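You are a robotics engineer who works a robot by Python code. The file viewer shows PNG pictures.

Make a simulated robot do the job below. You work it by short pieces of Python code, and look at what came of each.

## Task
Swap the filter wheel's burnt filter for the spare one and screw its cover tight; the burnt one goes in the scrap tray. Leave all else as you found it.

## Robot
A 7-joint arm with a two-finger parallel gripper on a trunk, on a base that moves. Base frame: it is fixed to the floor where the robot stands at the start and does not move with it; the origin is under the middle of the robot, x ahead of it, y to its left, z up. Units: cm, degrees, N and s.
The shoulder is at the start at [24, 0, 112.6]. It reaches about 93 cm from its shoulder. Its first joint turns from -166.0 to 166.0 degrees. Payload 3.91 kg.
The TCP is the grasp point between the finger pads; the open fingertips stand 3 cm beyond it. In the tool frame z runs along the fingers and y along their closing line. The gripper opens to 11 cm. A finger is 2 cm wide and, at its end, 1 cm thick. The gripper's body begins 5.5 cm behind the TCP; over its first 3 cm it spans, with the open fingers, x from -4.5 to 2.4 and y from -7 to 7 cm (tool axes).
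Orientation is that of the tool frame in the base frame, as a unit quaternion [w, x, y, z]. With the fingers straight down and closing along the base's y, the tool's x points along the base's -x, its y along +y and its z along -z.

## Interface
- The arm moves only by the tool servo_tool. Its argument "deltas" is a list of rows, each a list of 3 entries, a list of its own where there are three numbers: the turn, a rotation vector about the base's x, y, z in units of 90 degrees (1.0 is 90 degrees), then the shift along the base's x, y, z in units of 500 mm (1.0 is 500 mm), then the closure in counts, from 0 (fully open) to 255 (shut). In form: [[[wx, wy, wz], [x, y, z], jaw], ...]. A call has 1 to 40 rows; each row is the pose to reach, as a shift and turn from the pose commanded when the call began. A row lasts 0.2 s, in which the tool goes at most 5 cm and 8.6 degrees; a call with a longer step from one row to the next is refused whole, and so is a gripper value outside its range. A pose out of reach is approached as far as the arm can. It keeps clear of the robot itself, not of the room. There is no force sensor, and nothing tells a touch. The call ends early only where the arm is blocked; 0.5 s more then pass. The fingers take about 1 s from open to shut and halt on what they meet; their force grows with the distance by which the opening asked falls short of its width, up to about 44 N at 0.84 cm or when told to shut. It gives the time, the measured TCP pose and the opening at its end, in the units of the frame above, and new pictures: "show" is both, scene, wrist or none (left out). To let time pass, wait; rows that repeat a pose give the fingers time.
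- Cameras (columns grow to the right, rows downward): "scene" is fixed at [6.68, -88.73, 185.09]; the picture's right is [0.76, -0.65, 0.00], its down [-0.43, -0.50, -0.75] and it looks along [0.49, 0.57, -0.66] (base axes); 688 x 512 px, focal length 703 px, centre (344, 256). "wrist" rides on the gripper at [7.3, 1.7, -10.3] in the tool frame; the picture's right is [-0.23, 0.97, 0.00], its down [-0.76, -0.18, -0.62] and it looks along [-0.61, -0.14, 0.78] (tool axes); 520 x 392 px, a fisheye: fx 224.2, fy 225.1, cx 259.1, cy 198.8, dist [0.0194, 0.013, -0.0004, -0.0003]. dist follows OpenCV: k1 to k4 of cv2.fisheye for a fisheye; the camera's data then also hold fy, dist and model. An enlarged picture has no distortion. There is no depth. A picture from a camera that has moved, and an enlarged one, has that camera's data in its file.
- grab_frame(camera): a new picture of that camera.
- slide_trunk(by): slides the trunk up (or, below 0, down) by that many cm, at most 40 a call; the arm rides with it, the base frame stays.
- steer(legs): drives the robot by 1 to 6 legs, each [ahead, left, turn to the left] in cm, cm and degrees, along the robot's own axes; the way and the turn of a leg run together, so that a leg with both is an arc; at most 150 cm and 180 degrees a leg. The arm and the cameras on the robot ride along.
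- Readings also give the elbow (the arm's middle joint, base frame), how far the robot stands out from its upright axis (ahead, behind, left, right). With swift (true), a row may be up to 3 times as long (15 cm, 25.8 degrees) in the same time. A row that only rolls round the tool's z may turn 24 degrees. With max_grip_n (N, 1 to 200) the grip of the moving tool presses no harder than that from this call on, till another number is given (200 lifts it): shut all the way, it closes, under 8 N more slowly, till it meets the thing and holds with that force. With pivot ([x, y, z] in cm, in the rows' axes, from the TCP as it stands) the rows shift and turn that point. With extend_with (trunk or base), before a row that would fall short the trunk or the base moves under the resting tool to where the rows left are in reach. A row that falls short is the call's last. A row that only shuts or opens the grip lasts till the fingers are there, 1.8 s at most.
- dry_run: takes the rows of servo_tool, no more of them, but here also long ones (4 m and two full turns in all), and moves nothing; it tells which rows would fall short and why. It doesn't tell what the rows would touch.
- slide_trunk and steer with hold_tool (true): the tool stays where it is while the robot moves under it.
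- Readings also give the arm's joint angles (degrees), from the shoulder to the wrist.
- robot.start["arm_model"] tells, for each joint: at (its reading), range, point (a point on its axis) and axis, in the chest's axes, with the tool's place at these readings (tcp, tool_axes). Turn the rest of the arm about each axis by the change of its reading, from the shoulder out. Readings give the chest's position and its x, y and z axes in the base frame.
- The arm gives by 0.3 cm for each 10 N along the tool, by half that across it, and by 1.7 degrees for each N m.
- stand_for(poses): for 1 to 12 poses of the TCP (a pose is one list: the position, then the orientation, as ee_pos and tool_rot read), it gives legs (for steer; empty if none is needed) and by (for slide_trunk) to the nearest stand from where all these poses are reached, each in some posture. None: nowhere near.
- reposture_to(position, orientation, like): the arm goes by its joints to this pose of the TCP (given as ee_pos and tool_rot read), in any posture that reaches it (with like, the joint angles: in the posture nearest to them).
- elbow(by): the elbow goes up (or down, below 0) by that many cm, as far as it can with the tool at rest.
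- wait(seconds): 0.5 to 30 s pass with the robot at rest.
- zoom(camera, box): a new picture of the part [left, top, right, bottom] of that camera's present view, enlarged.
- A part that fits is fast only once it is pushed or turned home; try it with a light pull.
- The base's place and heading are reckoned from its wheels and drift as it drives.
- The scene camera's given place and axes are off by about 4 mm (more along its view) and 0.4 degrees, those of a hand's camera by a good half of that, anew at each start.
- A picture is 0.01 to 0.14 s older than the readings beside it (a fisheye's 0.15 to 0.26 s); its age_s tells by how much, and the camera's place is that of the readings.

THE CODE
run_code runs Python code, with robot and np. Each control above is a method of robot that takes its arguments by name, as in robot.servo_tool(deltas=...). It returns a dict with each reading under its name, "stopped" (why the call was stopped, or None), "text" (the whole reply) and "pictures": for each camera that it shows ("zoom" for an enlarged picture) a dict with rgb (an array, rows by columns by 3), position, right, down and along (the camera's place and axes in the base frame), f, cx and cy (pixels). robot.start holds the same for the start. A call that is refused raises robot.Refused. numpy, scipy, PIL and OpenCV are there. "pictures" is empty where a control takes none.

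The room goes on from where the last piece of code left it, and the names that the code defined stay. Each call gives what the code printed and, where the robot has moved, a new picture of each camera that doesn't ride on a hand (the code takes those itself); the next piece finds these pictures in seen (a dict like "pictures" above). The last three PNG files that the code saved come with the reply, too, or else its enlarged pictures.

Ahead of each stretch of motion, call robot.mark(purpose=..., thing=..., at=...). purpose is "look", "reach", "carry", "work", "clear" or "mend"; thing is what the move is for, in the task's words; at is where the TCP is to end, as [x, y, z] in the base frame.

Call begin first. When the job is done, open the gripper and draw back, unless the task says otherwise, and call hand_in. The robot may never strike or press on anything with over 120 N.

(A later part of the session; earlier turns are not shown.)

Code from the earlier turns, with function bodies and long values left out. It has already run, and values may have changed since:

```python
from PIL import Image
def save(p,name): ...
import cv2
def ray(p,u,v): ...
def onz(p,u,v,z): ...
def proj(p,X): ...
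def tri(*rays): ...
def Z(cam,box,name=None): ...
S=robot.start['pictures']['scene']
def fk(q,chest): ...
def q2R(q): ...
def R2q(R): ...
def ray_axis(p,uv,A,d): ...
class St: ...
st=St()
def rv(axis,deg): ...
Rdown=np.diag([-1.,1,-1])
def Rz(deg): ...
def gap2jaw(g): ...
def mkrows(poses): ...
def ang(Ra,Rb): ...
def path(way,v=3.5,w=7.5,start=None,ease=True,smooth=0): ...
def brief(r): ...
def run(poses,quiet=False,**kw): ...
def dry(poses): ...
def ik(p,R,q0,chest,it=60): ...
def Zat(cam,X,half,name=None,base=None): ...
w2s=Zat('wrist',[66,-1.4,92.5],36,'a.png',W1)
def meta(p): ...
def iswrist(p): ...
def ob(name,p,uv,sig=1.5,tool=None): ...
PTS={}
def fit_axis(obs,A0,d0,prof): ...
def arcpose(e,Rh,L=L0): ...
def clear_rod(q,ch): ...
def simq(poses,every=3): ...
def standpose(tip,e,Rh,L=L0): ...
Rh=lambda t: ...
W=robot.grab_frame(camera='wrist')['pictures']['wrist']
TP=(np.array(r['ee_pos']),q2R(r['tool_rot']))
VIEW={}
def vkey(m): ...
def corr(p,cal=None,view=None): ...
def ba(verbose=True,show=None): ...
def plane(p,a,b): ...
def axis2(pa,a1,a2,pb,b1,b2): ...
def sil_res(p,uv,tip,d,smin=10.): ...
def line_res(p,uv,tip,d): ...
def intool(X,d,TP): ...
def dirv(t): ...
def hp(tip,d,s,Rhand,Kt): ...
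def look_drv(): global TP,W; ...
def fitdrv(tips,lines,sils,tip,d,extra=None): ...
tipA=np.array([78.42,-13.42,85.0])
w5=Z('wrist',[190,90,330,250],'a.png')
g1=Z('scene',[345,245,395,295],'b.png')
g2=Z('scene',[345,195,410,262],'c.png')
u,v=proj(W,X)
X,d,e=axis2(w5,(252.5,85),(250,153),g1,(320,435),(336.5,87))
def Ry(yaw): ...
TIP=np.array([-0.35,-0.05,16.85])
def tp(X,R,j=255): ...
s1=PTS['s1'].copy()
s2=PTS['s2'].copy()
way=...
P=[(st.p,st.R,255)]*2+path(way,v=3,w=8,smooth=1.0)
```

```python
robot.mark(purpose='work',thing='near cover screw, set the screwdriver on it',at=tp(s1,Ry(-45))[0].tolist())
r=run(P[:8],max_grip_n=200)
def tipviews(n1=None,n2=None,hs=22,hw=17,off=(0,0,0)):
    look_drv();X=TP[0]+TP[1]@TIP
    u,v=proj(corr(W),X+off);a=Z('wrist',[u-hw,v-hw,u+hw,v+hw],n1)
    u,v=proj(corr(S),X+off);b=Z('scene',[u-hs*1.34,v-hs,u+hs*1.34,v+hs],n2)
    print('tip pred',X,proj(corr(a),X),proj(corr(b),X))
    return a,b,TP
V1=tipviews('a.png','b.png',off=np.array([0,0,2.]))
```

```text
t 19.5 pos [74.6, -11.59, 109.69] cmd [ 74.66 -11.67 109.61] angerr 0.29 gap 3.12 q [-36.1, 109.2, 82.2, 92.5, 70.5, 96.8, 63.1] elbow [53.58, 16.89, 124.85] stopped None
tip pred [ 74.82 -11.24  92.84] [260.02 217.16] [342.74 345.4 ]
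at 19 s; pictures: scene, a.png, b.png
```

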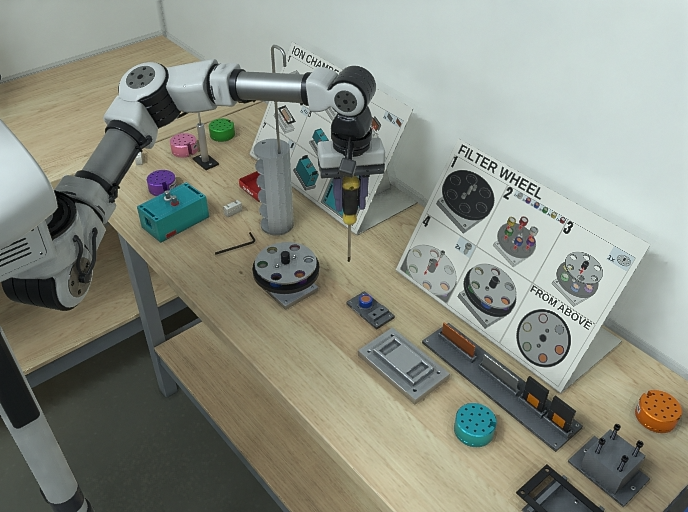

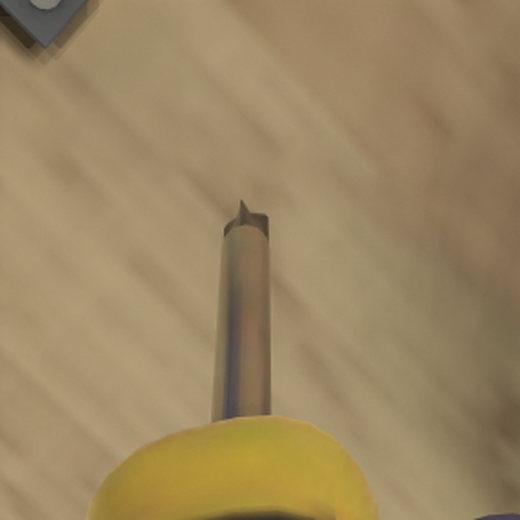

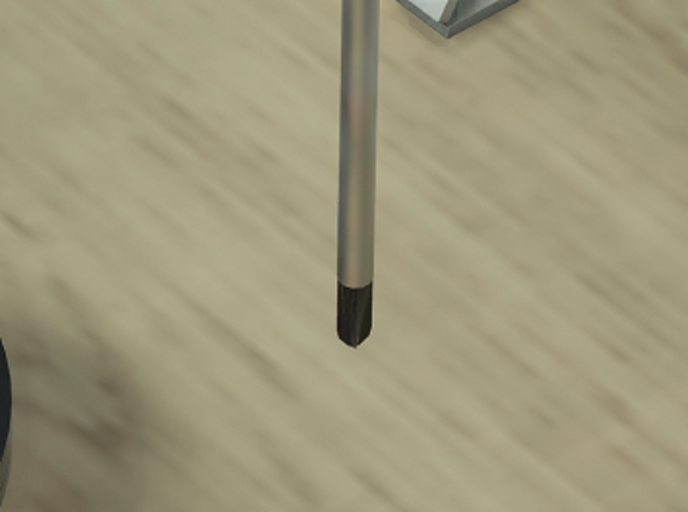

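```python
def ortho(p,c,half,n=520):
    p=corr(p);g=np.linspace(-half,half,n);U,V=np.meshgrid(g,g)
    X=np.stack([c[0]+U,c[1]-V,np.full_like(U,c[2])],-1)
    uv=proj(p,X).astype(np.float32)
    return cv2.remap(p['rgb'],uv[...,0],uv[...,1],cv2.INTER_CUBIC)
r=run(P[8:])
V2=tipviews('a.png','b.png',off=np.array([0,0,-.5]),hw=24)
Image.fromarray(np.hstack([ortho(w2s,s1-[0,0,.1],.7,340),ortho(w2s,s2-[0,0,.1],.7,340)])).save('c.png')
print(proj(corr(V2[0]),s1),proj(corr(V2[1]),s1))
```

```text
t 22.7 pos [63.56, -2.36, 110.79] cmd [ 63.72  -2.23 110.85] angerr 0.27 gap 3.12 q [-56.9, 101.6, 67.3, 116.4, 68.8, 104.6, 160.2] elbow [46.07, 27.42, 120.91] stopped None
tip pred [63.72 -2.59 93.94] [260.41 283.58] [342.5  233.53]
[275.88 255.53] [354.82 292.14]
at 23 s; pictures: scene, a.png, b.png, c.png
```

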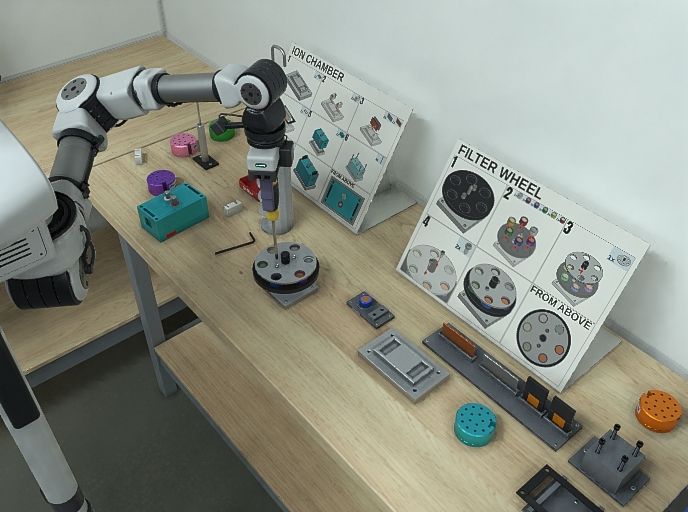

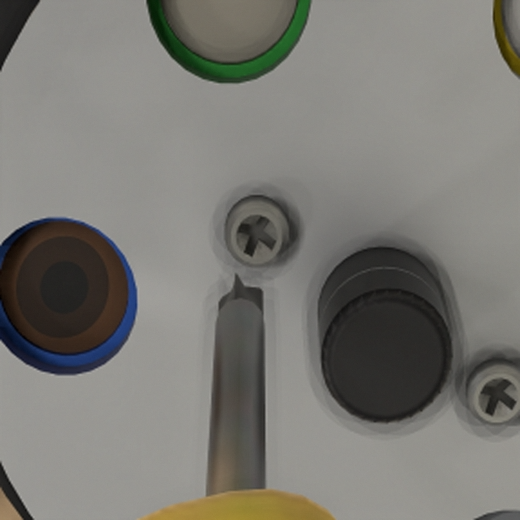

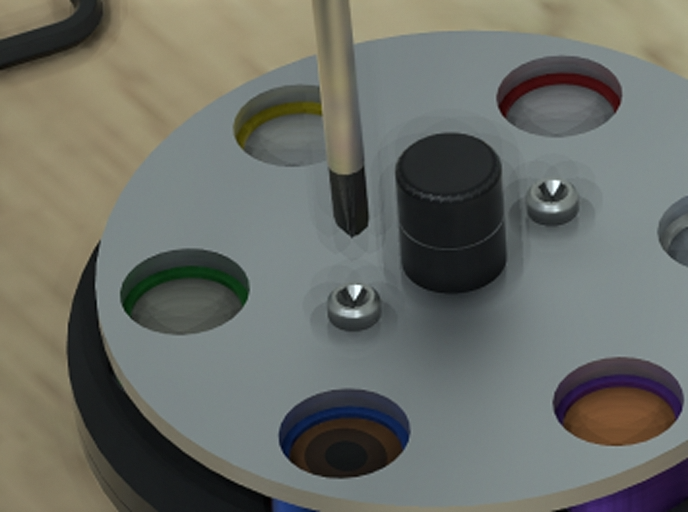

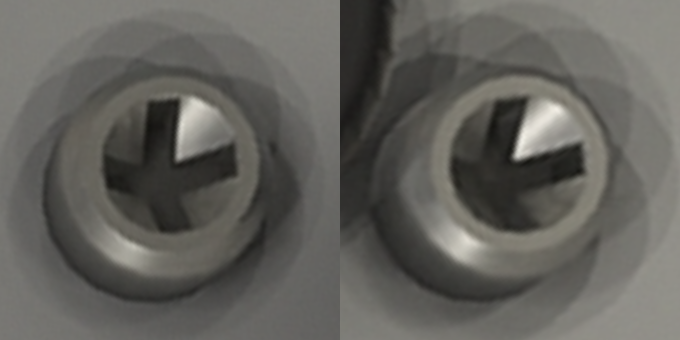

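```python
a,b,_=V2
def rel(a,b,ta,tb,sa,sb):
    Xt,e1=tri(ray(corr(a),*ta),ray(corr(b),*tb));Xs,e2=tri(ray(corr(a),*sa),ray(corr(b),*sb))
    print('tip',Xt,np.array(e1),'target',Xs,np.array(e2),'delta',Xs-Xt);return Xs-Xt
dl=rel(a,b,(241,288.5),(352,237),(258,235),(354,292))
ob('s1',a,(258,235),2);ob('s2',a,(498.5,397),2);ob('knob',a,(388,357),2);ob('c_blue',a,(61,296),3)
ba(False,['h1','h2','s1','s2','spare','knob','c_blue'])
print(VIEW[vkey(a)])
dl=rel(a,b,(241,288.5),(352,237),(258,235),(354,292))
# tip ray in the tool frame
def toolray(p,uv,TP):
    o,d=ray(corr(p,view={}),*uv);return TP[1].T@(o-TP[0]),TP[1].T@d
for p,uv,TPk in [(a,(241,288.5),V2[2]),(V1[0],(245.5,213),V1[2])]:
    o,d=toolray(p,uv,TPk);print([o+d*(z-o[2])/d[2] for z in (16.6,16.85,17.1)])
for (aa,bb,TPk),ta,tb in [(V2,(241,288.5),(352,237)),(V1,(245.5,213),(354,347))]:
    X,e=tri(ray(corr(aa,view={}),*ta),ray(corr(bb),*tb));print(X,e,TPk[1].T@(X-TPk[0]))
```

```text
tip [63.63 -2.81 94.01] [0.11 0.11] target [63.74 -2.48 92.46] [0.17 0.17] delta [ 0.1   0.33 -1.55]
cal {'scene': array([ 0.11,  0.18, -0.13, -0.15,  0.17, -0.27]), 'wrist': array([ 0.31,  0.11,  0.2 , -0.13, -0.07,  0.22])} sd [0.26 0.25 0.39 0.11 0.11 0.13 0.07 0.14 0.15 0.12 0.11 0.11] cost 20.757467407864095
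c_blue [61.88 -4.69 91.99] sd [0.07 0.07 0.19] [0.1, 0.5, 0.6, 0.6]
h1 [ 73.26 -20.78  86.59] sd [0.07 0.08 0.19] [0.1, 0.1, 0.3, 0.3, 0.1]
h2 [ 75.26 -20.79  86.59] sd [0.07 0.08 0.19] [0.5, 1.1, 0.3, 0.5, 0.2]
knob [65.91 -2.4  94.13] sd [0.06 0.07 0.19] [0.3, 0.1, 0.6, 0.0]
s1 [63.82 -2.38 92.43] sd [0.06 0.07 0.19] [0.1, 0.5, 0.3, 0.3]
s2 [68.   -2.42 92.44] sd [0.06 0.07 0.19] [0.2, 0.4, 0.6, 0.4]
spare [ 74.33 -17.06  87.36] sd [0.06 0.08 0.19] [1.4, 0.3, 0.2, 1.1, 0.0]
[ 0.04  0.04  0.   -0.04  0.04  0.01]
tip [63.71 -2.7  94.  ] [0.06 0.06] target [63.81 -2.37 92.44] [0. 0.] delta [ 0.11  0.33 -1.55]
[array([-0.34, -0.15, 16.6 ]), array([-0.41, -0.17, 16.85]), array([-0.48, -0.19, 17.1 ])]
[array([-0.25, -0.06, 16.6 ]), array([-0.32, -0.08, 16.85]), array([-0.38, -0.1 , 17.1 ])]
[63.66 -2.7  94.  ] [0.012869152615743947, 0.012869152615739303] [-0.39 -0.17 16.79]
[ 74.84 -11.28  92.81] [0.00403395623001491, 0.004033956230014422] [-0.32 -0.08 16.88]
at 23 s; pictures: none, as the robot has not moved
```

```python
TIP=np.array([-0.36,-0.12,16.83])
cur=st.p+st.R@TIP;print(cur)
aim=cur+np.array([0.11,0.33,-1.55]);print('aim',aim)
P=path([tp(aim+[0,0,0.25],Ry(4))],w=8)
r=run(P)
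V3=tipviews('a.png','b.png',off=np.array([0,0,0.]),hw=17,hs=16)
```

```text
[63.89 -2.56 94.02]
aim [64.   -2.23 92.47]
t 24.8 pos [63.71, -2.06, 109.65] cmd [ 63.63  -2.14 109.55] angerr 0.15 gap 3.12 q [-59.9, 107.7, 72.2, 117.4, 66.1, 96.8, 114.3] elbow [43.91, 27.62, 124.44] stopped None
tip pred [64.11 -2.15 92.82] [260.18 265.87] [343.96 256.63]
at 25 s; pictures: scene, a.png, b.png
```

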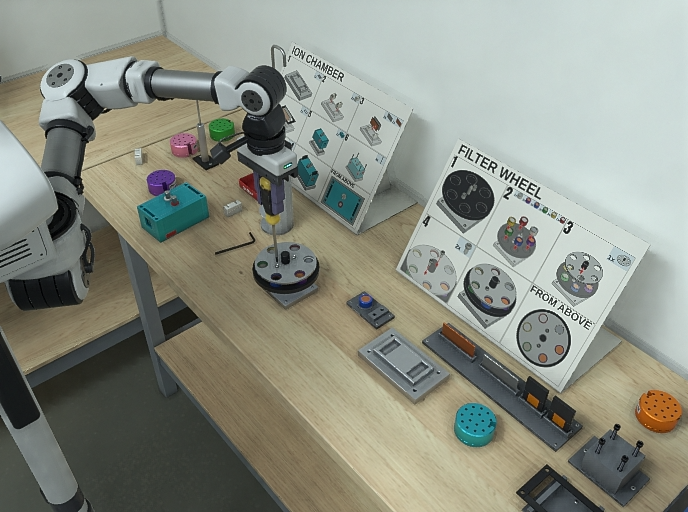

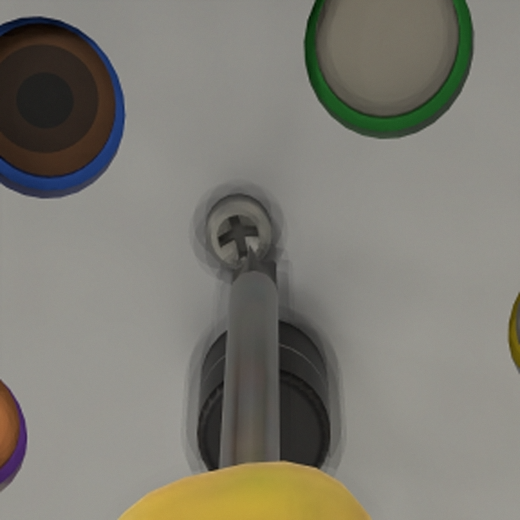

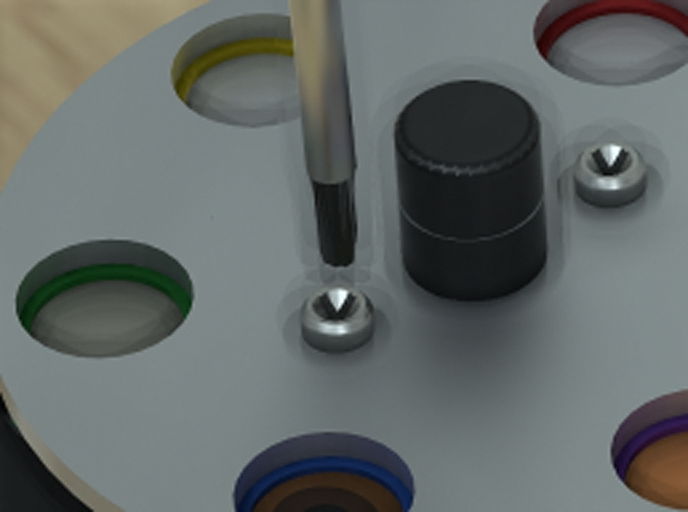

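```python
a,b,_=V3
dl=rel(a,b,(254,263),(339,266),(239,237),(338,302))
print(st.p+st.R@TIP+dl)
```

```text
tip [64.03 -2.22 92.78] [0.04 0.04] target [63.81 -2.39 92.41] [0. 0.] delta [-0.22 -0.18 -0.37]
[63.78 -2.41 92.35]
at 25 s; pictures: none, as the robot has not moved
```

```python
aim=st.p+st.R@TIP+dl
P=[tp(aim+[0,0,.3],st.R),tp(aim+[0,0,.15],st.R),tp(aim+[0,0,0],st.R),tp(aim+[0,0,-.15],st.R)]
r=run(P)
V3=tipviews('a.png','b.png',off=np.array([0,0,0.]),hw=17,hs=16)
```

```text
t 25.9 pos [63.3, -2.2, 109.16] cmd [ 63.42  -2.32 109.03] angerr 0.15 gap 3.12 q [-60.0, 107.3, 72.6, 118.4, 66.5, 96.3, 113.6] elbow [44.01, 27.92, 123.95] stopped None
tip pred [63.7  -2.29 92.33] [259.58 265.6 ] [343.7  255.22]
at 26 s; pictures: scene, a.png, b.png
```

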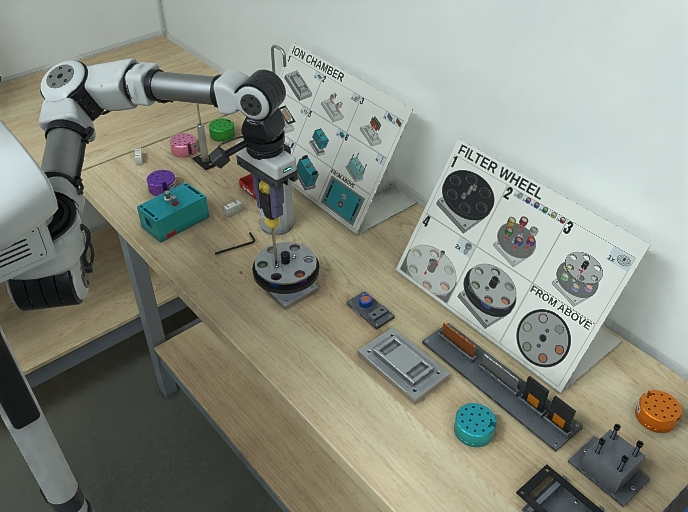

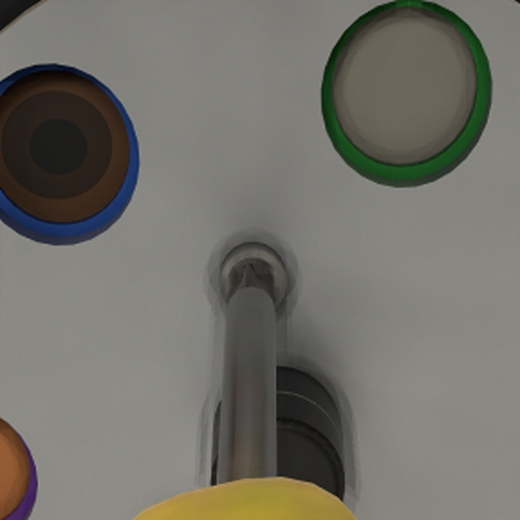

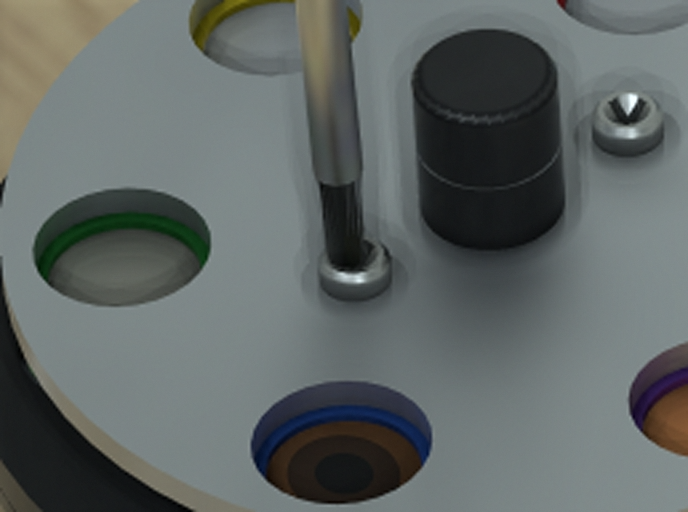

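```python
s1=np.array([63.81,-2.38,92.43])
P=[tp(s1+[0.05,-.05,-.25],st.R),tp(s1+[0.03,-.03,-.4],st.R),tp(s1+[0.03,-.03,-.55],st.R)]
r=run(P)
V3=tipviews('a.png','b.png',off=np.array([0,0,0.]),hw=17,hs=16)
```

```text
t 26.8 pos [63.33, -2.27, 108.87] cmd [ 63.47  -2.32 108.71] angerr 0.19 gap 3.12 q [-59.7, 107.2, 73.0, 118.3, 66.8, 96.2, 113.7] elbow [43.94, 27.68, 124.24] stopped None
tip pred [63.73 -2.33 92.04] [260.99 266.6 ] [343.91 255.63]
at 27 s; pictures: scene, a.png, b.png
```

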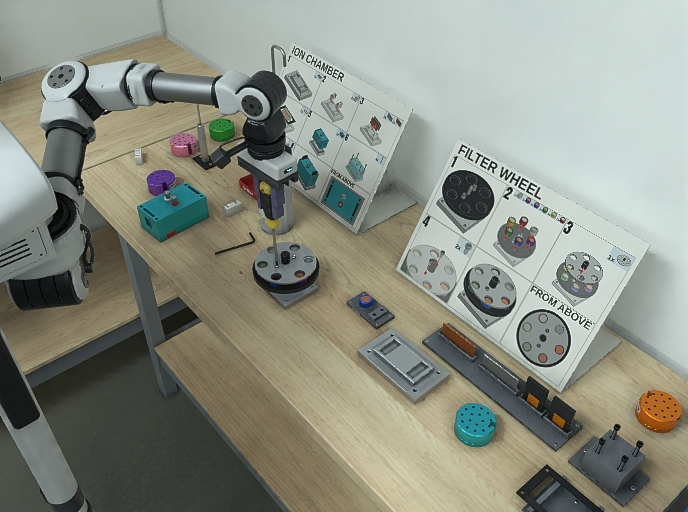

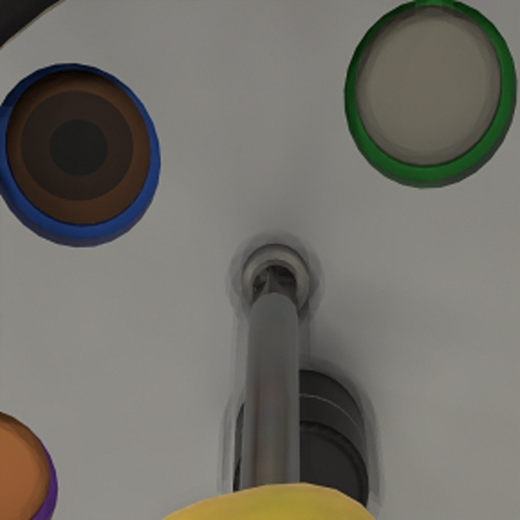

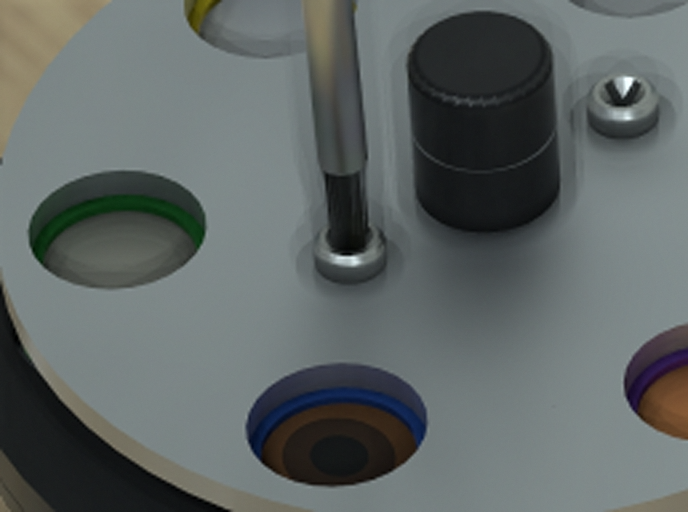

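```python
def turn(X0,y0,y1,dz=0,step=15):
    n=int(np.ceil(abs(y1-y0)/step))+1
    wt=np.ones(n);wt[0]=wt[-1]=.5;u=np.cumsum(wt)/wt.sum()
    return [tp(np.array(X0)+[0,0,dz*f],Ry(y0+(y1-y0)*f)) for f in u]
robot.mark(purpose='work',thing='near cover screw, unscrew it',at=tp(s1,Ry(274))[0].tolist())
A1=s1+[0.03,-.03,-.58]
P=turn(A1,4,94,step=12)
try: r=run(P)
except robot.Refused as e: print('refused',e)
V3=tipviews('a.png','b.png',off=np.array([0,0,0.]),hw=17,hs=16)
```

```text
t 28.9 pos [63.69, -2.72, 108.93] cmd [ 63.75  -2.78 108.68] angerr 0.68 gap 3.12 q [-60.1, 110.9, 75.4, 118.3, 65.3, 92.1, 24.7] elbow [43.52, 27.25, 126.36] stopped None
tip pred [63.97 -2.3  92.1 ] [260.38 266.56] [343.53 256.41]
at 29 s; pictures: scene, a.png, b.png
```

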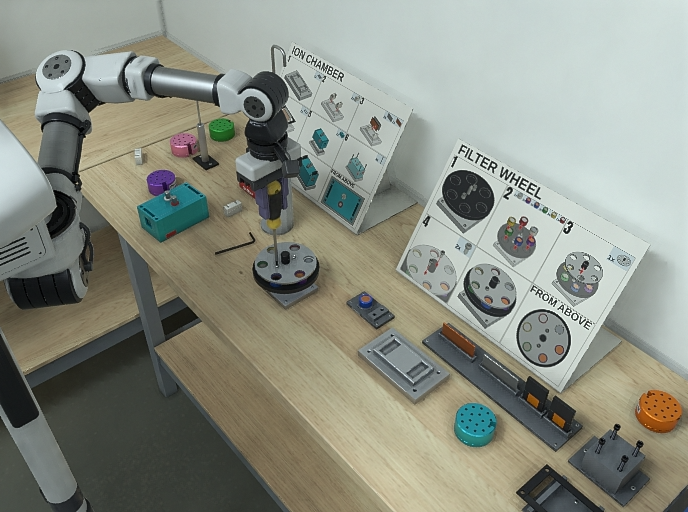

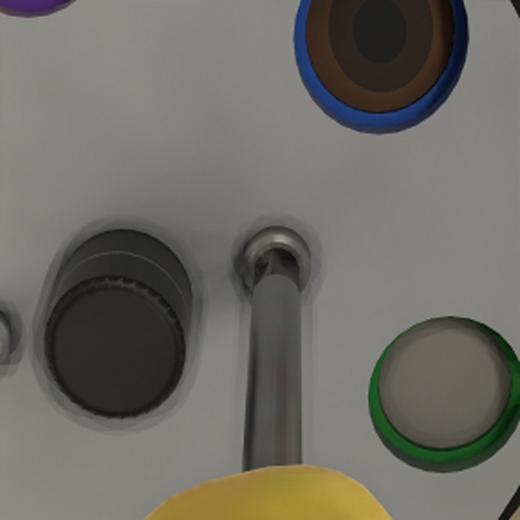

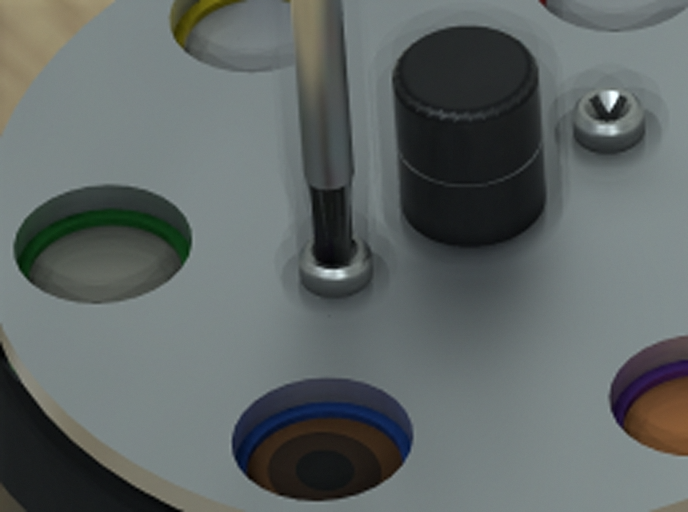

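```python
BOX=[265,248,308,280]
g0=Z('scene',BOX)
r=run(turn(A1,94,274,dz=0.04,step=15))
V3=tipviews('a.png',None,hw=17,hs=16)
g=Z('scene',BOX)
def strip(*gs,box=(60,150,300,400),name='b.png',k=1):
    ims=[x['rgb'][box[1]:box[3],box[0]:box[2]] for x in gs]
    im=Image.fromarray(np.hstack(ims));im.resize((im.width*k,im.height*k),Image.BICUBIC).save(name)
print(proj(corr(g),s1),proj(corr(g),s2))
strip(g0,g,box=(100,200,260,400),k=2)
```

```text
t 32.0 pos [63.9, -2.0, 109.1] cmd [ 63.93  -2.04 108.72] angerr 0.59 gap 3.12 q [-60.7, 111.4, 75.6, 117.5, 64.8, 92.7, -154.2] elbow [43.22, 27.28, 126.69] stopped None
tip pred [63.82 -2.2  92.27] [260.51 265.88] [344.35 255.67]
[192.14 264.98] [477.93 122.26]
at 32 s; pictures: scene, a.png, b.png
```

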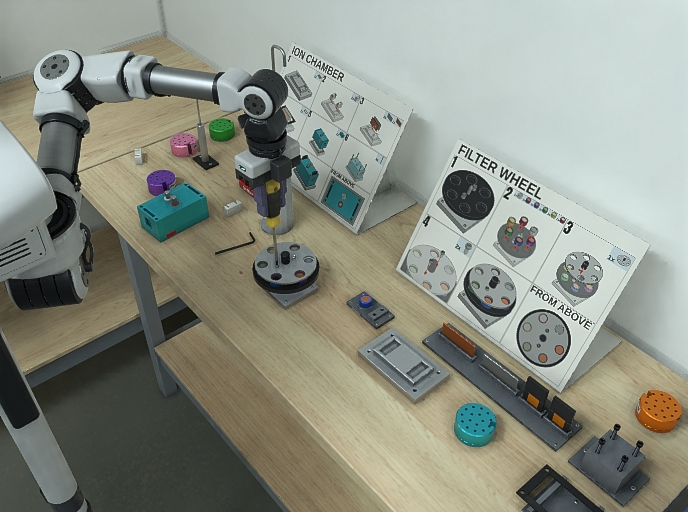

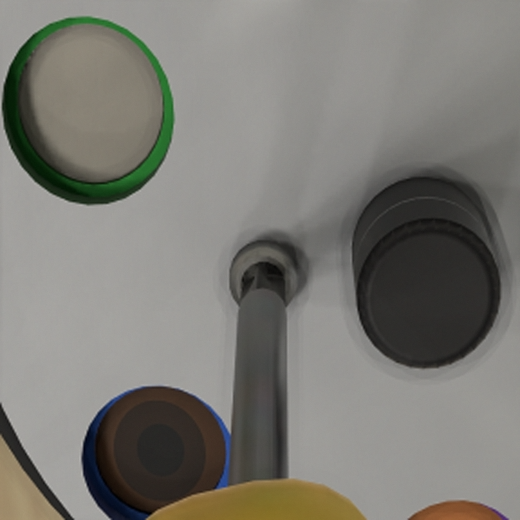

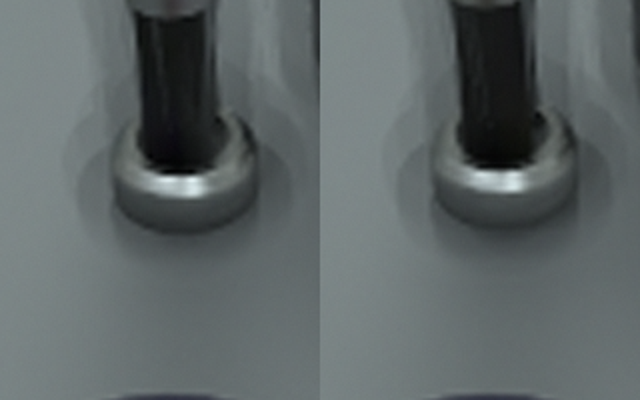

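```python
def mtip(r=None):
    r=r or st.last;return np.array(r['ee_pos'])+q2R(r['tool_rot'])@TIP
def ctip(): return st.p+st.R@TIP
TPL=g0['rgb'][284:324,152:234].astype(np.float32).mean(2)
def headv(g,u0):
    im=g['rgb'].astype(np.float32).mean(2);u0=int(u0)
    sub=im[:,max(0,u0-60):u0+60];m=cv2.matchTemplate(sub,TPL,cv2.TM_CCOEFF_NORMED)
    y,x=np.unravel_index(m.argmax(),m.shape)
    a,b,c=m[max(y-1,0),x],m[y,x],m[min(y+1,m.shape[0]-1),x]
    return y+0.5*(a-c)/(a-2*b+c),x+max(0,u0-60),float(m.max())
print(headv(g0,192),headv(g,192),headv(g,478))
print('px/cm',proj(corr(g),s1+[0,0,1])-proj(corr(g),s1))
rise=0.09
def lift_back(S0,rise,y0,y1,up=0.45):
    top=np.array(S0)+[0,0,rise+up]
    c=ctip()
    return [tp(c+(top-c)*.5,Ry(y0)),tp(top,Ry(y0))]+turn(top,y0,y1,step=22)
r=run(lift_back(s1,rise,274,1))
print('tip err',mtip()-ctip())
V3=tipviews('a.png',None,hw=17,hs=16)
g=Z('scene',BOX,'b.png');print(headv(g,192))
```

```text
(np.float64(283.99690743838437), np.int64(152), 1.0) (np.float64(281.6241782307625), np.int64(152), 0.9838807582855225) (np.float64(138.9332253858447), np.int64(425), 0.9064086675643921)
px/cm [ -4.68 -60.75]
t 35.7 pos [63.36, -2.31, 109.91] cmd [ 63.45  -2.27 109.8 ] angerr 0.08 gap 3.12 q [-59.2, 105.5, 70.7, 117.8, 67.0, 99.0, 115.9] elbow [44.58, 27.85, 123.46] stopped None
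tip err [-0.09 -0.04  0.11]
tip pred [63.72 -2.42 93.08] [259.87 265.88] [344.64 256.07]
(np.float64(280.74917408823967), np.int64(152), 0.9377460479736328)
at 36 s; pictures: scene, a.png, b.png
```

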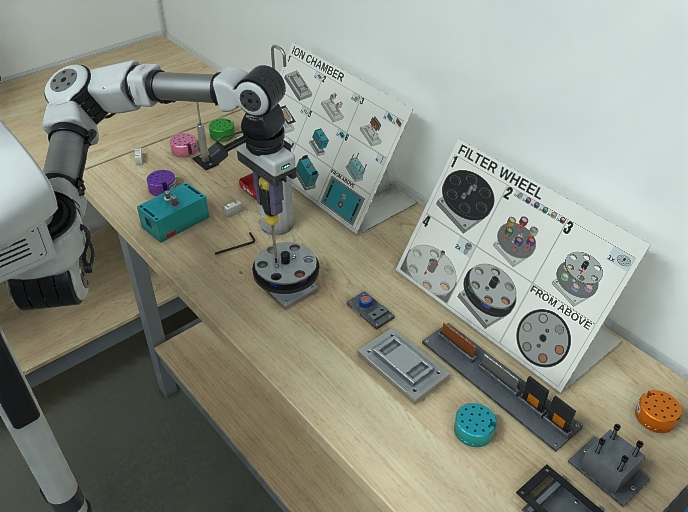

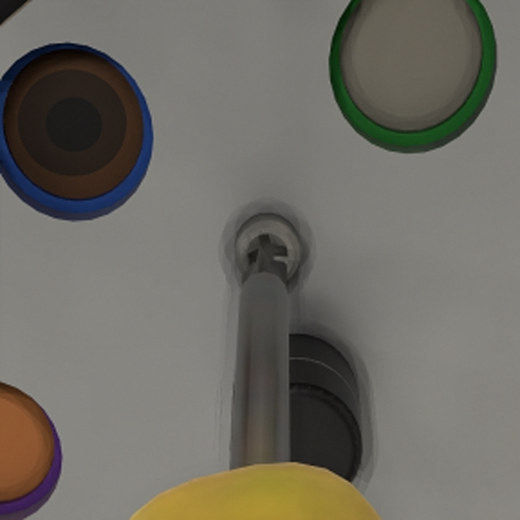

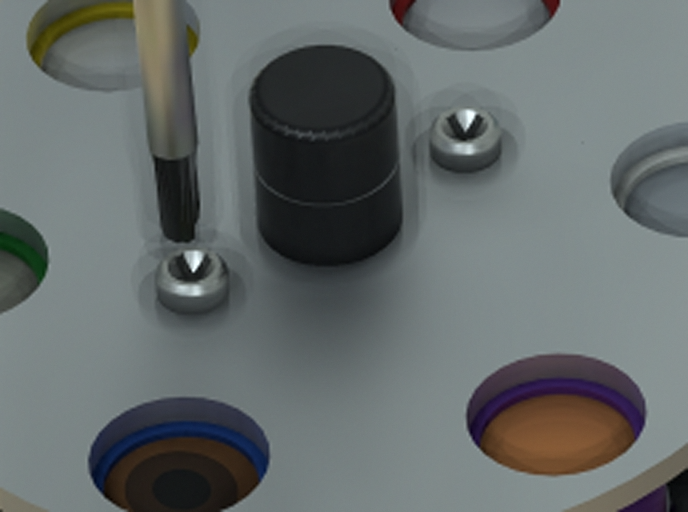

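```python
V0={1:285.2,2:138.9}
PX=60.75
def descend(S0,rise,yaw,depth=0.52,bias=(0.04,-0.03)):
    e=mtip()-ctip();c=np.array(S0)+[bias[0]-0.8*e[0],bias[1]-0.8*e[1],rise]
    c2=np.array(S0)+[0,0,rise]
    return [tp(c+[0,0,.2],Ry(yaw)),tp(c+[0,0,-.15],Ry(yaw)),tp((c+c2)/2+[0,0,-depth+.1],Ry(yaw)),tp(c2+[0,0,-depth],Ry(yaw))]
def unscrew_stroke(S0,k,rise,ya=1,yb=274):
    r=run(descend(S0,rise,ya)+turn(np.array(S0)+[0,0,rise-.52],ya,yb,dz=.06,step=18),quiet=True)
    g=Z('scene',BOX);u0=192 if k==1 else 478
    v,x,m=headv(g,u0);nr=(V0[k]-v)/PX
    print('t',r['time_s'],'rise %.3f match %.2f'%(nr,m),x,'tip err',mtip()-ctip(),'q7',r['joint angles'][6],r['stopped'])
    return nr,g
G=[]
rise=(V0[1]-280.75)/PX
for i in range(2):
    nr,g=unscrew_stroke(s1,1,rise);G.append(g)
    ok=nr-rise>0.035;rise=nr
    if not ok: break
    r=run(lift_back(s1,rise,274,1),quiet=True)
    g=Z('scene',BOX);G.append(g);v,x,m=headv(g,192);print(' lifted: rise %.3f match %.2f'%((V0[1]-v)/PX,m),'tip err',mtip()-ctip())
    if abs((V0[1]-v)/PX-rise)>.08: break
strip(*G,box=(110,130,270,360))
```

```text
t 40.4 rise 0.115 match 0.97 152 tip err [0.03 0.08 0.22] q7 -153.3 None
 lifted: rise 0.129 match 0.91 tip err [ 0.03 -0.12 -0.15]
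t 48.5 rise 0.179 match 0.94 151 tip err [-0.05  0.2   0.21] q7 -154.2 None
 lifted: rise 0.196 match 0.89 tip err [ 0.05 -0.01 -0.03]
at 52 s; pictures: scene, b.png
```

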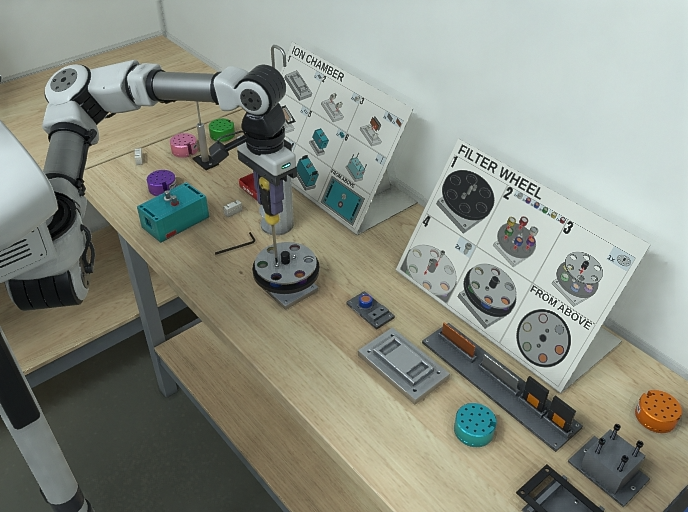

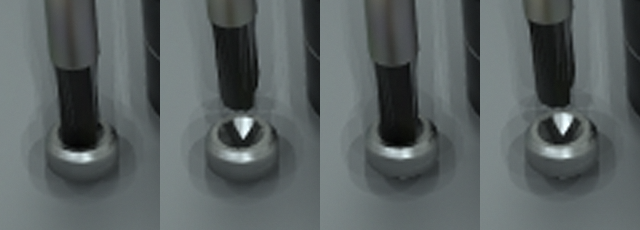

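```python
def unscrew_loop(S0,k,rise,n,ya=1,yb=274):
    G=[];u0=192 if k==1 else 478
    for i in range(n):
        nr,g=unscrew_stroke(S0,k,rise,ya,yb);G.append(g)
        ok=0.035<nr-rise<0.1;rise=nr
        if not ok: print('no regular rise');break
        L=lift_back(S0,rise,yb,ya)
        r=run(L[:2],quiet=True)
        g=Z('scene',BOX);G.append(g);v,x,m=headv(g,u0);print(' lifted: rise %.3f match %.2f'%((V0[k]-v)/PX,m),x)
        if abs((V0[k]-v)/PX-rise)>.06 or m<.7: print('screw came along?');break
        r=run(L[2:],quiet=True)
    G=G[-5:]
    strip(*G,box=(u0-70,100 if k==1 else 0,u0+70,360 if k==1 else 230))
    return rise
rise=unscrew_loop(s1,1,rise,3)
```

```text
t 56.8 rise 0.237 match 0.94 151 tip err [0.13 0.19 0.11] q7 -153.3 None
 lifted: rise 0.254 match 0.88 151
t 65.4 rise 0.299 match 0.88 151 tip err [0.   0.23 0.07] q7 -154.2 None
 lifted: rise 0.320 match 0.85 151
t 73.9 rise 0.303 match 0.88 154 tip err [0.14 0.05 0.17] q7 -153.9 None
no regular rise
at 74 s; pictures: scene, b.png
```

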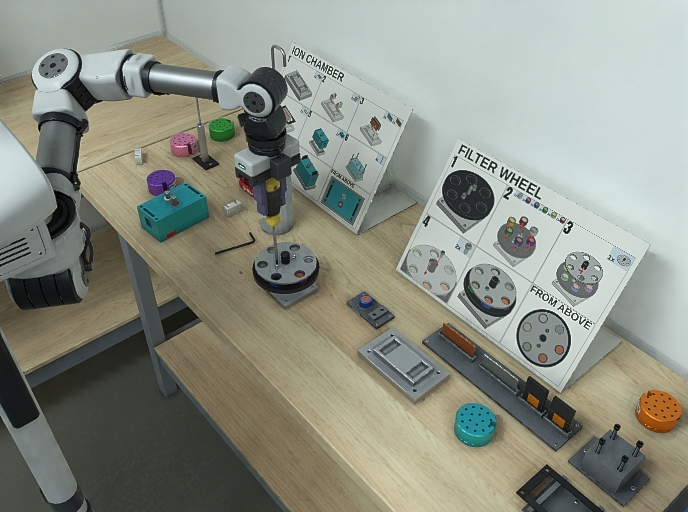

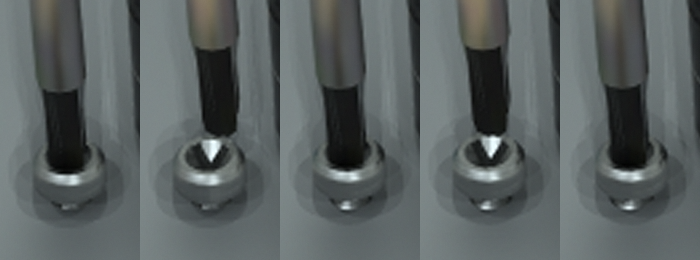

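```python
c=ctip()
r=run([tp(c+[0,0,h],st.R) for h in (.3,.7,1.1,1.4)])
V3=tipviews('a.png',None,hw=17,hs=16)
g=Z('scene',BOX,'b.png')
```

```text
t 75.0 pos [63.98, -2.0, 110.4] cmd [ 63.9   -2.01 110.5 ] angerr 0.21 gap 3.12 q [-61.1, 112.6, 74.3, 116.2, 62.7, 93.1, -153.1] elbow [43.11, 26.89, 127.32] stopped None
tip pred [63.84 -2.37 93.57] [259.77 266.62] [344.18 256.61]
at 75 s; pictures: scene, a.png, b.png
```

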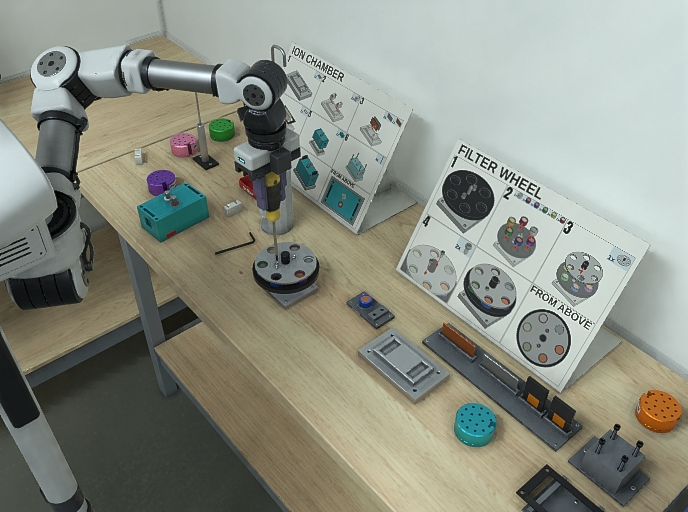

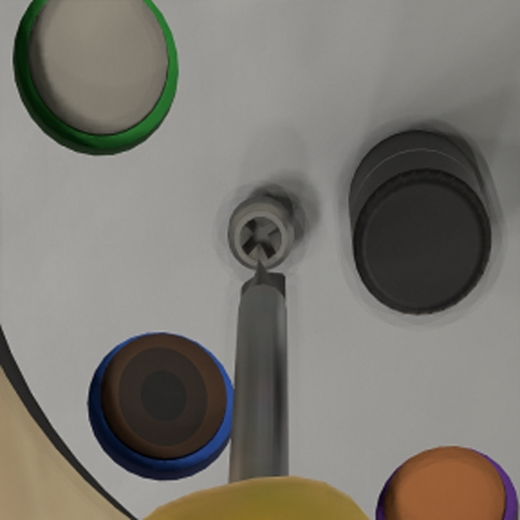

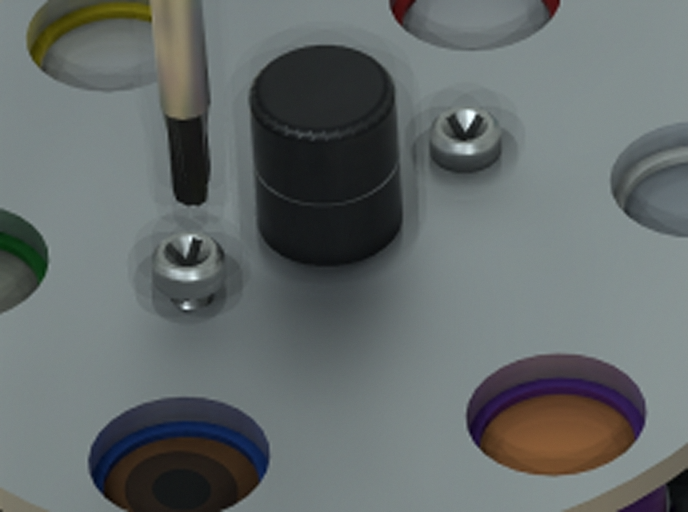

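```python
s2=np.array([68.01,-2.42,92.43])
def toolcam(p):
    # enlarged wrist picture as a camera fixed in the tool frame
    q=dict(p);q['position']=np.array([7.3,1.7,-10.3])
    return q
def rawdir(p,uv): return np.array([(uv[0]-p['cx'])/p['f'],(uv[1]-p['cy'])/p['f']])
print(np.round(rawdir(V3[0],(263,279)),4).tolist(),np.round(rawdir(V2[0],(241,288.5)),4).tolist(),np.round(rawdir(V1[0],(245.5,213)),4).tolist())
robot.mark(purpose='work',thing='far cover screw, set the screwdriver on it',at=tp(s2,Ry(4))[0].tolist())
c=ctip()
pts=np.array([c,[63.85,-2.4,94.9],[64.6,-2.4,95.4],[67.3,-2.42,95.4],[68.0,-2.42,94.9],s2+[0,0,.45]])
sl_=np.r_[0,np.cumsum(np.linalg.norm(np.diff(pts,axis=0),axis=1))]
n=16;wt=np.ones(n);wt[0]=wt[-1]=.5;u=np.cumsum(wt)/wt.sum()
P=[tp([np.interp(f*sl_[-1],sl_,pts[:,k]) for k in range(3)],Ry(274-271*f)) for f in u]
try: r=run(P)
except robot.Refused as e:
    print('refused',e);r=run(P,swift=True)
WBOX=[245,86,281,122]
def tv(n1='a.png',n2='b.png',box=None):
    look_drv();a=Z('wrist',WBOX,n1);b=Z('scene',box or BOX,n2);print('mtip',mtip(),'err',mtip()-ctip());return a,b
a,b=tv()
```

```text
[-0.0093, -0.4151] [-0.0089, -0.417] [-0.0093, -0.4179]
refused row 1 steps farther than a row can; nothing moved
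t 78.8 pos [67.71, -2.29, 109.64] cmd [ 67.64  -2.32 109.71] angerr 0.29 gap 3.12 q [-54.5, 103.6, 72.7, 109.9, 70.9, 101.0, 117.7] elbow [46.96, 26.23, 122.25] stopped None
mtip [68.04 -2.46 92.81] err [ 0.03 -0.04 -0.07]
at 79 s; pictures: scene, a.png, b.png
```

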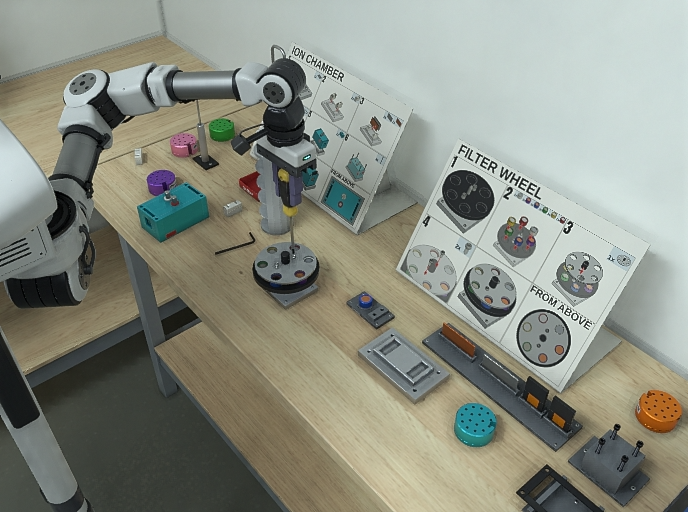

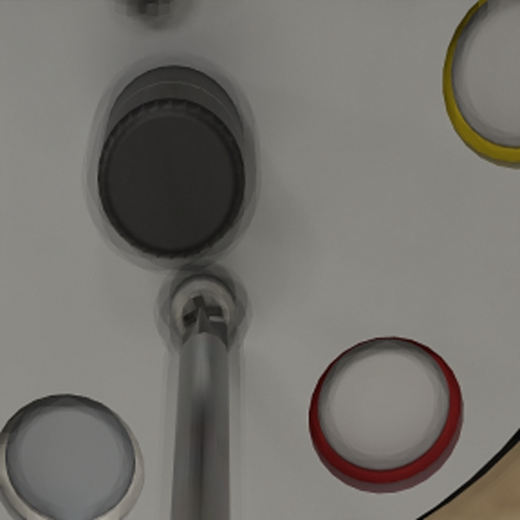

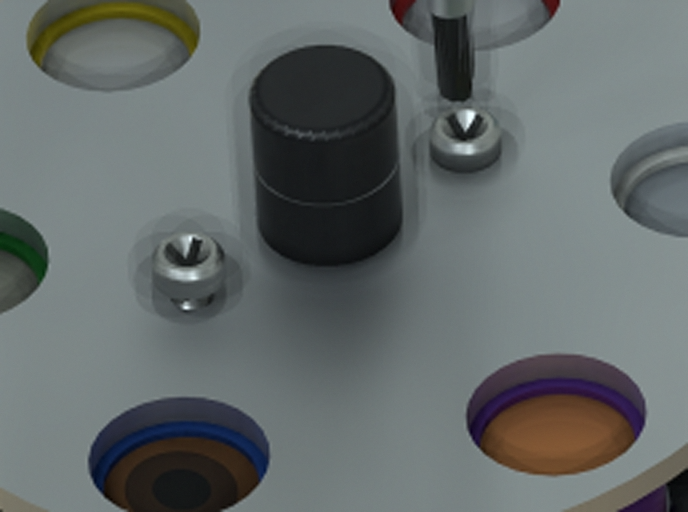

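```python
dl=rel(a,b,(206,324),(456,101),(203,314),(466,124))
V0[2]=headv(b,470)[0]+0.9;print(V0)
robot.mark(purpose='work',thing='far cover screw, unscrew it',at=tp(s2,Ry(274))[0].tolist())
def descend(S0,rise,yaw,depth=0.52,bias=(0.05,-0.05)):
    e=mtip()-ctip();c=np.array(S0)+[bias[0]-0.8*e[0],bias[1]-0.8*e[1],rise]
    c2=np.array(S0)+[0,0,rise]
    return [tp(c+[0,0,.2],Ry(yaw)),tp(c+[0,0,-.15],Ry(yaw)),tp((c+c2)/2+[0,0,-depth+.1],Ry(yaw)),tp(c2+[0,0,-depth],Ry(yaw))]
rise2=unscrew_loop(s2,2,0.0,2,ya=2)
```

```text
tip [68.04 -2.28 92.69] [0.06 0.06] target [68.07 -2.34 92.3 ] [0. 0.] delta [ 0.03 -0.06 -0.39]
{1: 285.2, 2: np.float64(139.9618734881282)}
t 83.3 rise 0.049 match 0.96 425 tip err [-0.09  0.12  0.17] q7 -149.7 None
 lifted: rise 0.068 match 0.90 425
t 91.8 rise 0.110 match 0.93 424 tip err [-0.04  0.14  0.12] q7 -150.1 None
 lifted: rise 0.130 match 0.88 425
at 96 s; pictures: scene, b.png
```

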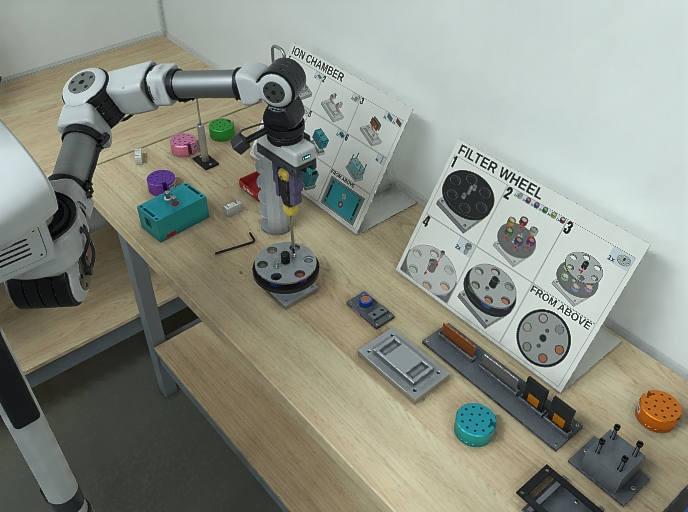

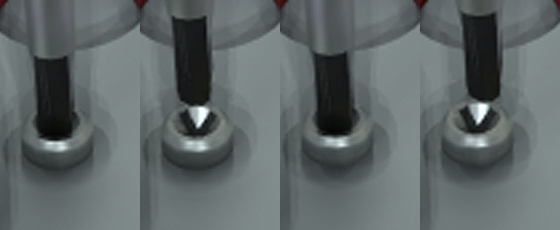

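```python
rise2=unscrew_loop(s2,2,rise2,3,ya=2)
```

```text
t 100.3 rise 0.170 match 0.93 425 tip err [0.04 0.22 0.23] q7 -149.0 None
 lifted: rise 0.188 match 0.87 425
t 108.9 rise 0.226 match 0.92 424 tip err [-0.09  0.26  0.24] q7 -149.8 None
 lifted: rise 0.246 match 0.86 424
t 117.5 rise 0.291 match 0.89 424 tip err [-0.03  0.23  0.12] q7 -150.1 None
 lifted: rise 0.313 match 0.86 424
at 121 s; pictures: scene, b.png
```

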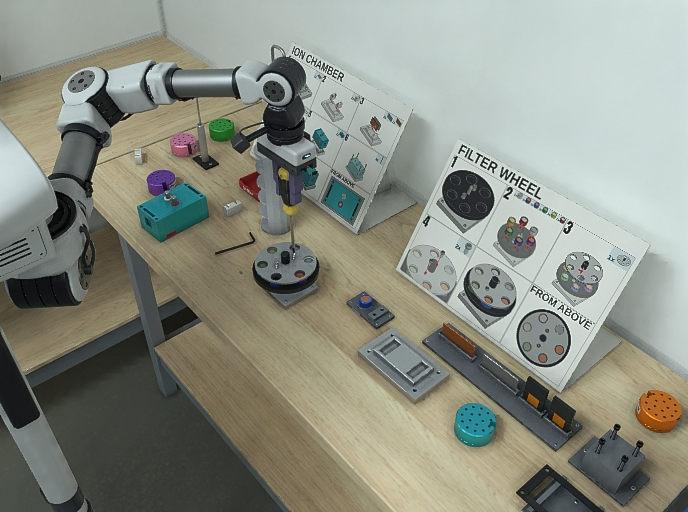

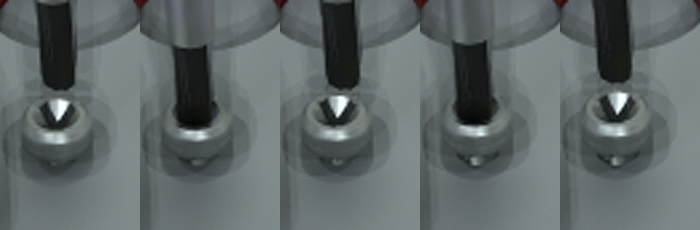

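```python
nr,g=unscrew_stroke(s2,2,rise2,2,270)
c=ctip()
r=run([tp(c+[0,0,h],st.R) for h in (.3,.8,1.3)])
a,b=tv()
```

```text
t 125.8 rise 0.282 match 0.89 425 tip err [-0.07  0.13  0.14] q7 -146.4 None
t 126.8 pos [68.15, -2.04, 110.45] cmd [ 68.13  -2.06 110.39] angerr 0.26 gap 3.12 q [-56.1, 111.2, 76.9, 108.3, 65.5, 95.0, -145.7] elbow [45.7, 25.87, 126.37] stopped None
mtip [67.96 -2.42 93.62] err [-0.05 -0.    0.06]
at 127 s; pictures: scene, a.png, b.png
```

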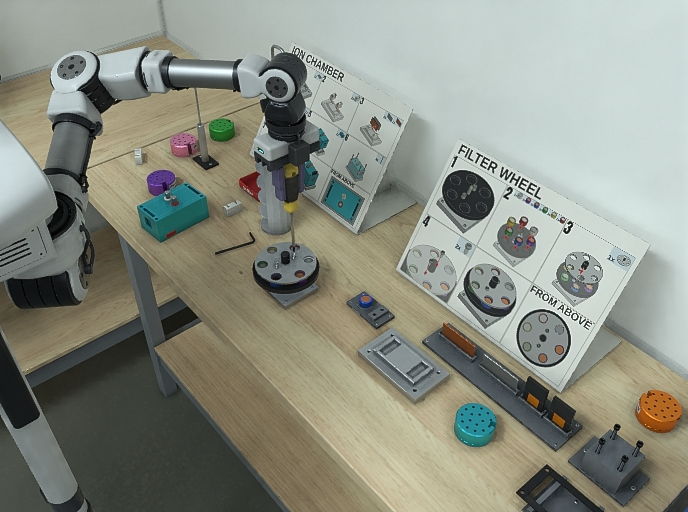

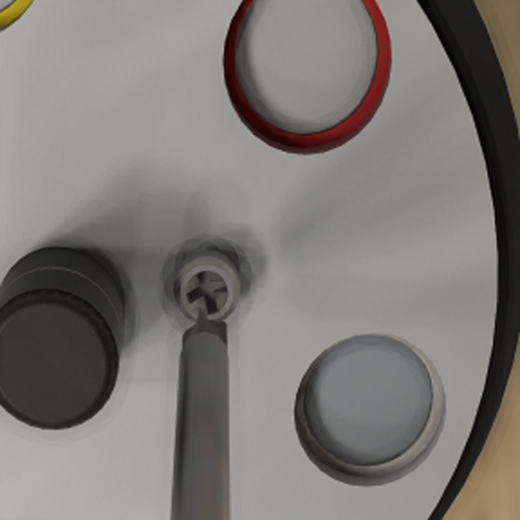

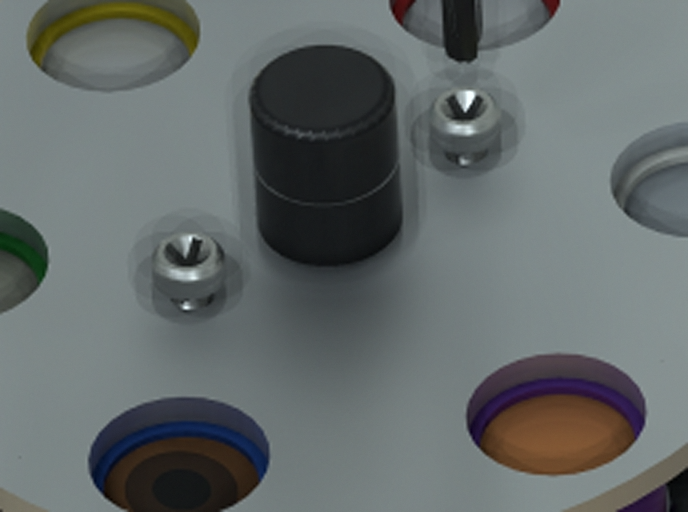

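```python
T=85.0
def laydown_approach(yaw0):
    c=ctip()
    f=lambda t:yaw0+(90-yaw0)*t
    return [tp([c[0],c[1],95.5],Ry(f(.08))),tp([72,-5,95.6],Ry(f(.4))),tp([77.5,-5,93],rv([1,0,0],10)@Ry(f(.72))),tp([82.35,-3,87],rv([1,0,0],24)@Ry(f(.97))),tp([82.35,-2.5,85.15],Rh(25))]
P=path(laydown_approach(270),v=3,w=8.2,smooth=1.0)
simq(P);dry(P)
```

```text
0 [ 68.15  -2.07 110.76] [ -56.  111.   76.  108.   66.   96. -143.] elb [ 45.47  25.67 126.29] rod 16.0  0.00
3 [ 68.94  -2.61 112.35] [ -53.  109.   74.  105.   67.  100. -122.] elb [ 46.79  24.99 125.38] rod 15.7  0.00
6 [ 70.65  -3.8  112.39] [-49. 107.  73. 101.  70. 103. -99.] elb [ 48.9   23.66 123.89] rod 14.7  0.00
9 [ 72.4   -5.   112.32] [-45. 105.  72.  98.  73. 105. -75.] elb [ 50.78  22.14 122.61] rod 13.8  0.00
12 [ 74.51  -6.3  111.26] [-39. 104.  75.  92.  76. 108. -51.] elb [ 53.05  19.38 122.  ] rod 13.2  0.00
15 [ 76.67  -7.61 110.08] [-34. 103.  77.  88.  81. 110. -27.] elb [ 54.8   16.69 121.57] rod 13.1  0.00
18 [ 78.9   -8.75 107.61] [-29. 103.  82.  82.  86. 111.  -2.] elb [ 56.45  13.68 120.84] rod 13.2  0.00
21 [ 81.19  -9.73 103.94] [-22. 101.  88.  76.  91. 112.  22.] elb [ 57.96  10.21 119.73] rod 14.1  0.00
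24 [ 82.23  -9.94 100.25] [-20. 100.  93.  75.  95. 110.  38.] elb [ 58.61   8.79 118.35] rod 14.8  0.00
would fall short: row 25 (row 25: joint 2, 7 at its end (1 is at the shoulder); short by 0.4 cm and 143.0 degrees; another posture of the arm reaches the last pose; with extend_with the robot looks for a place from which the rows are in reach)
at 127 s; pictures: scene
```

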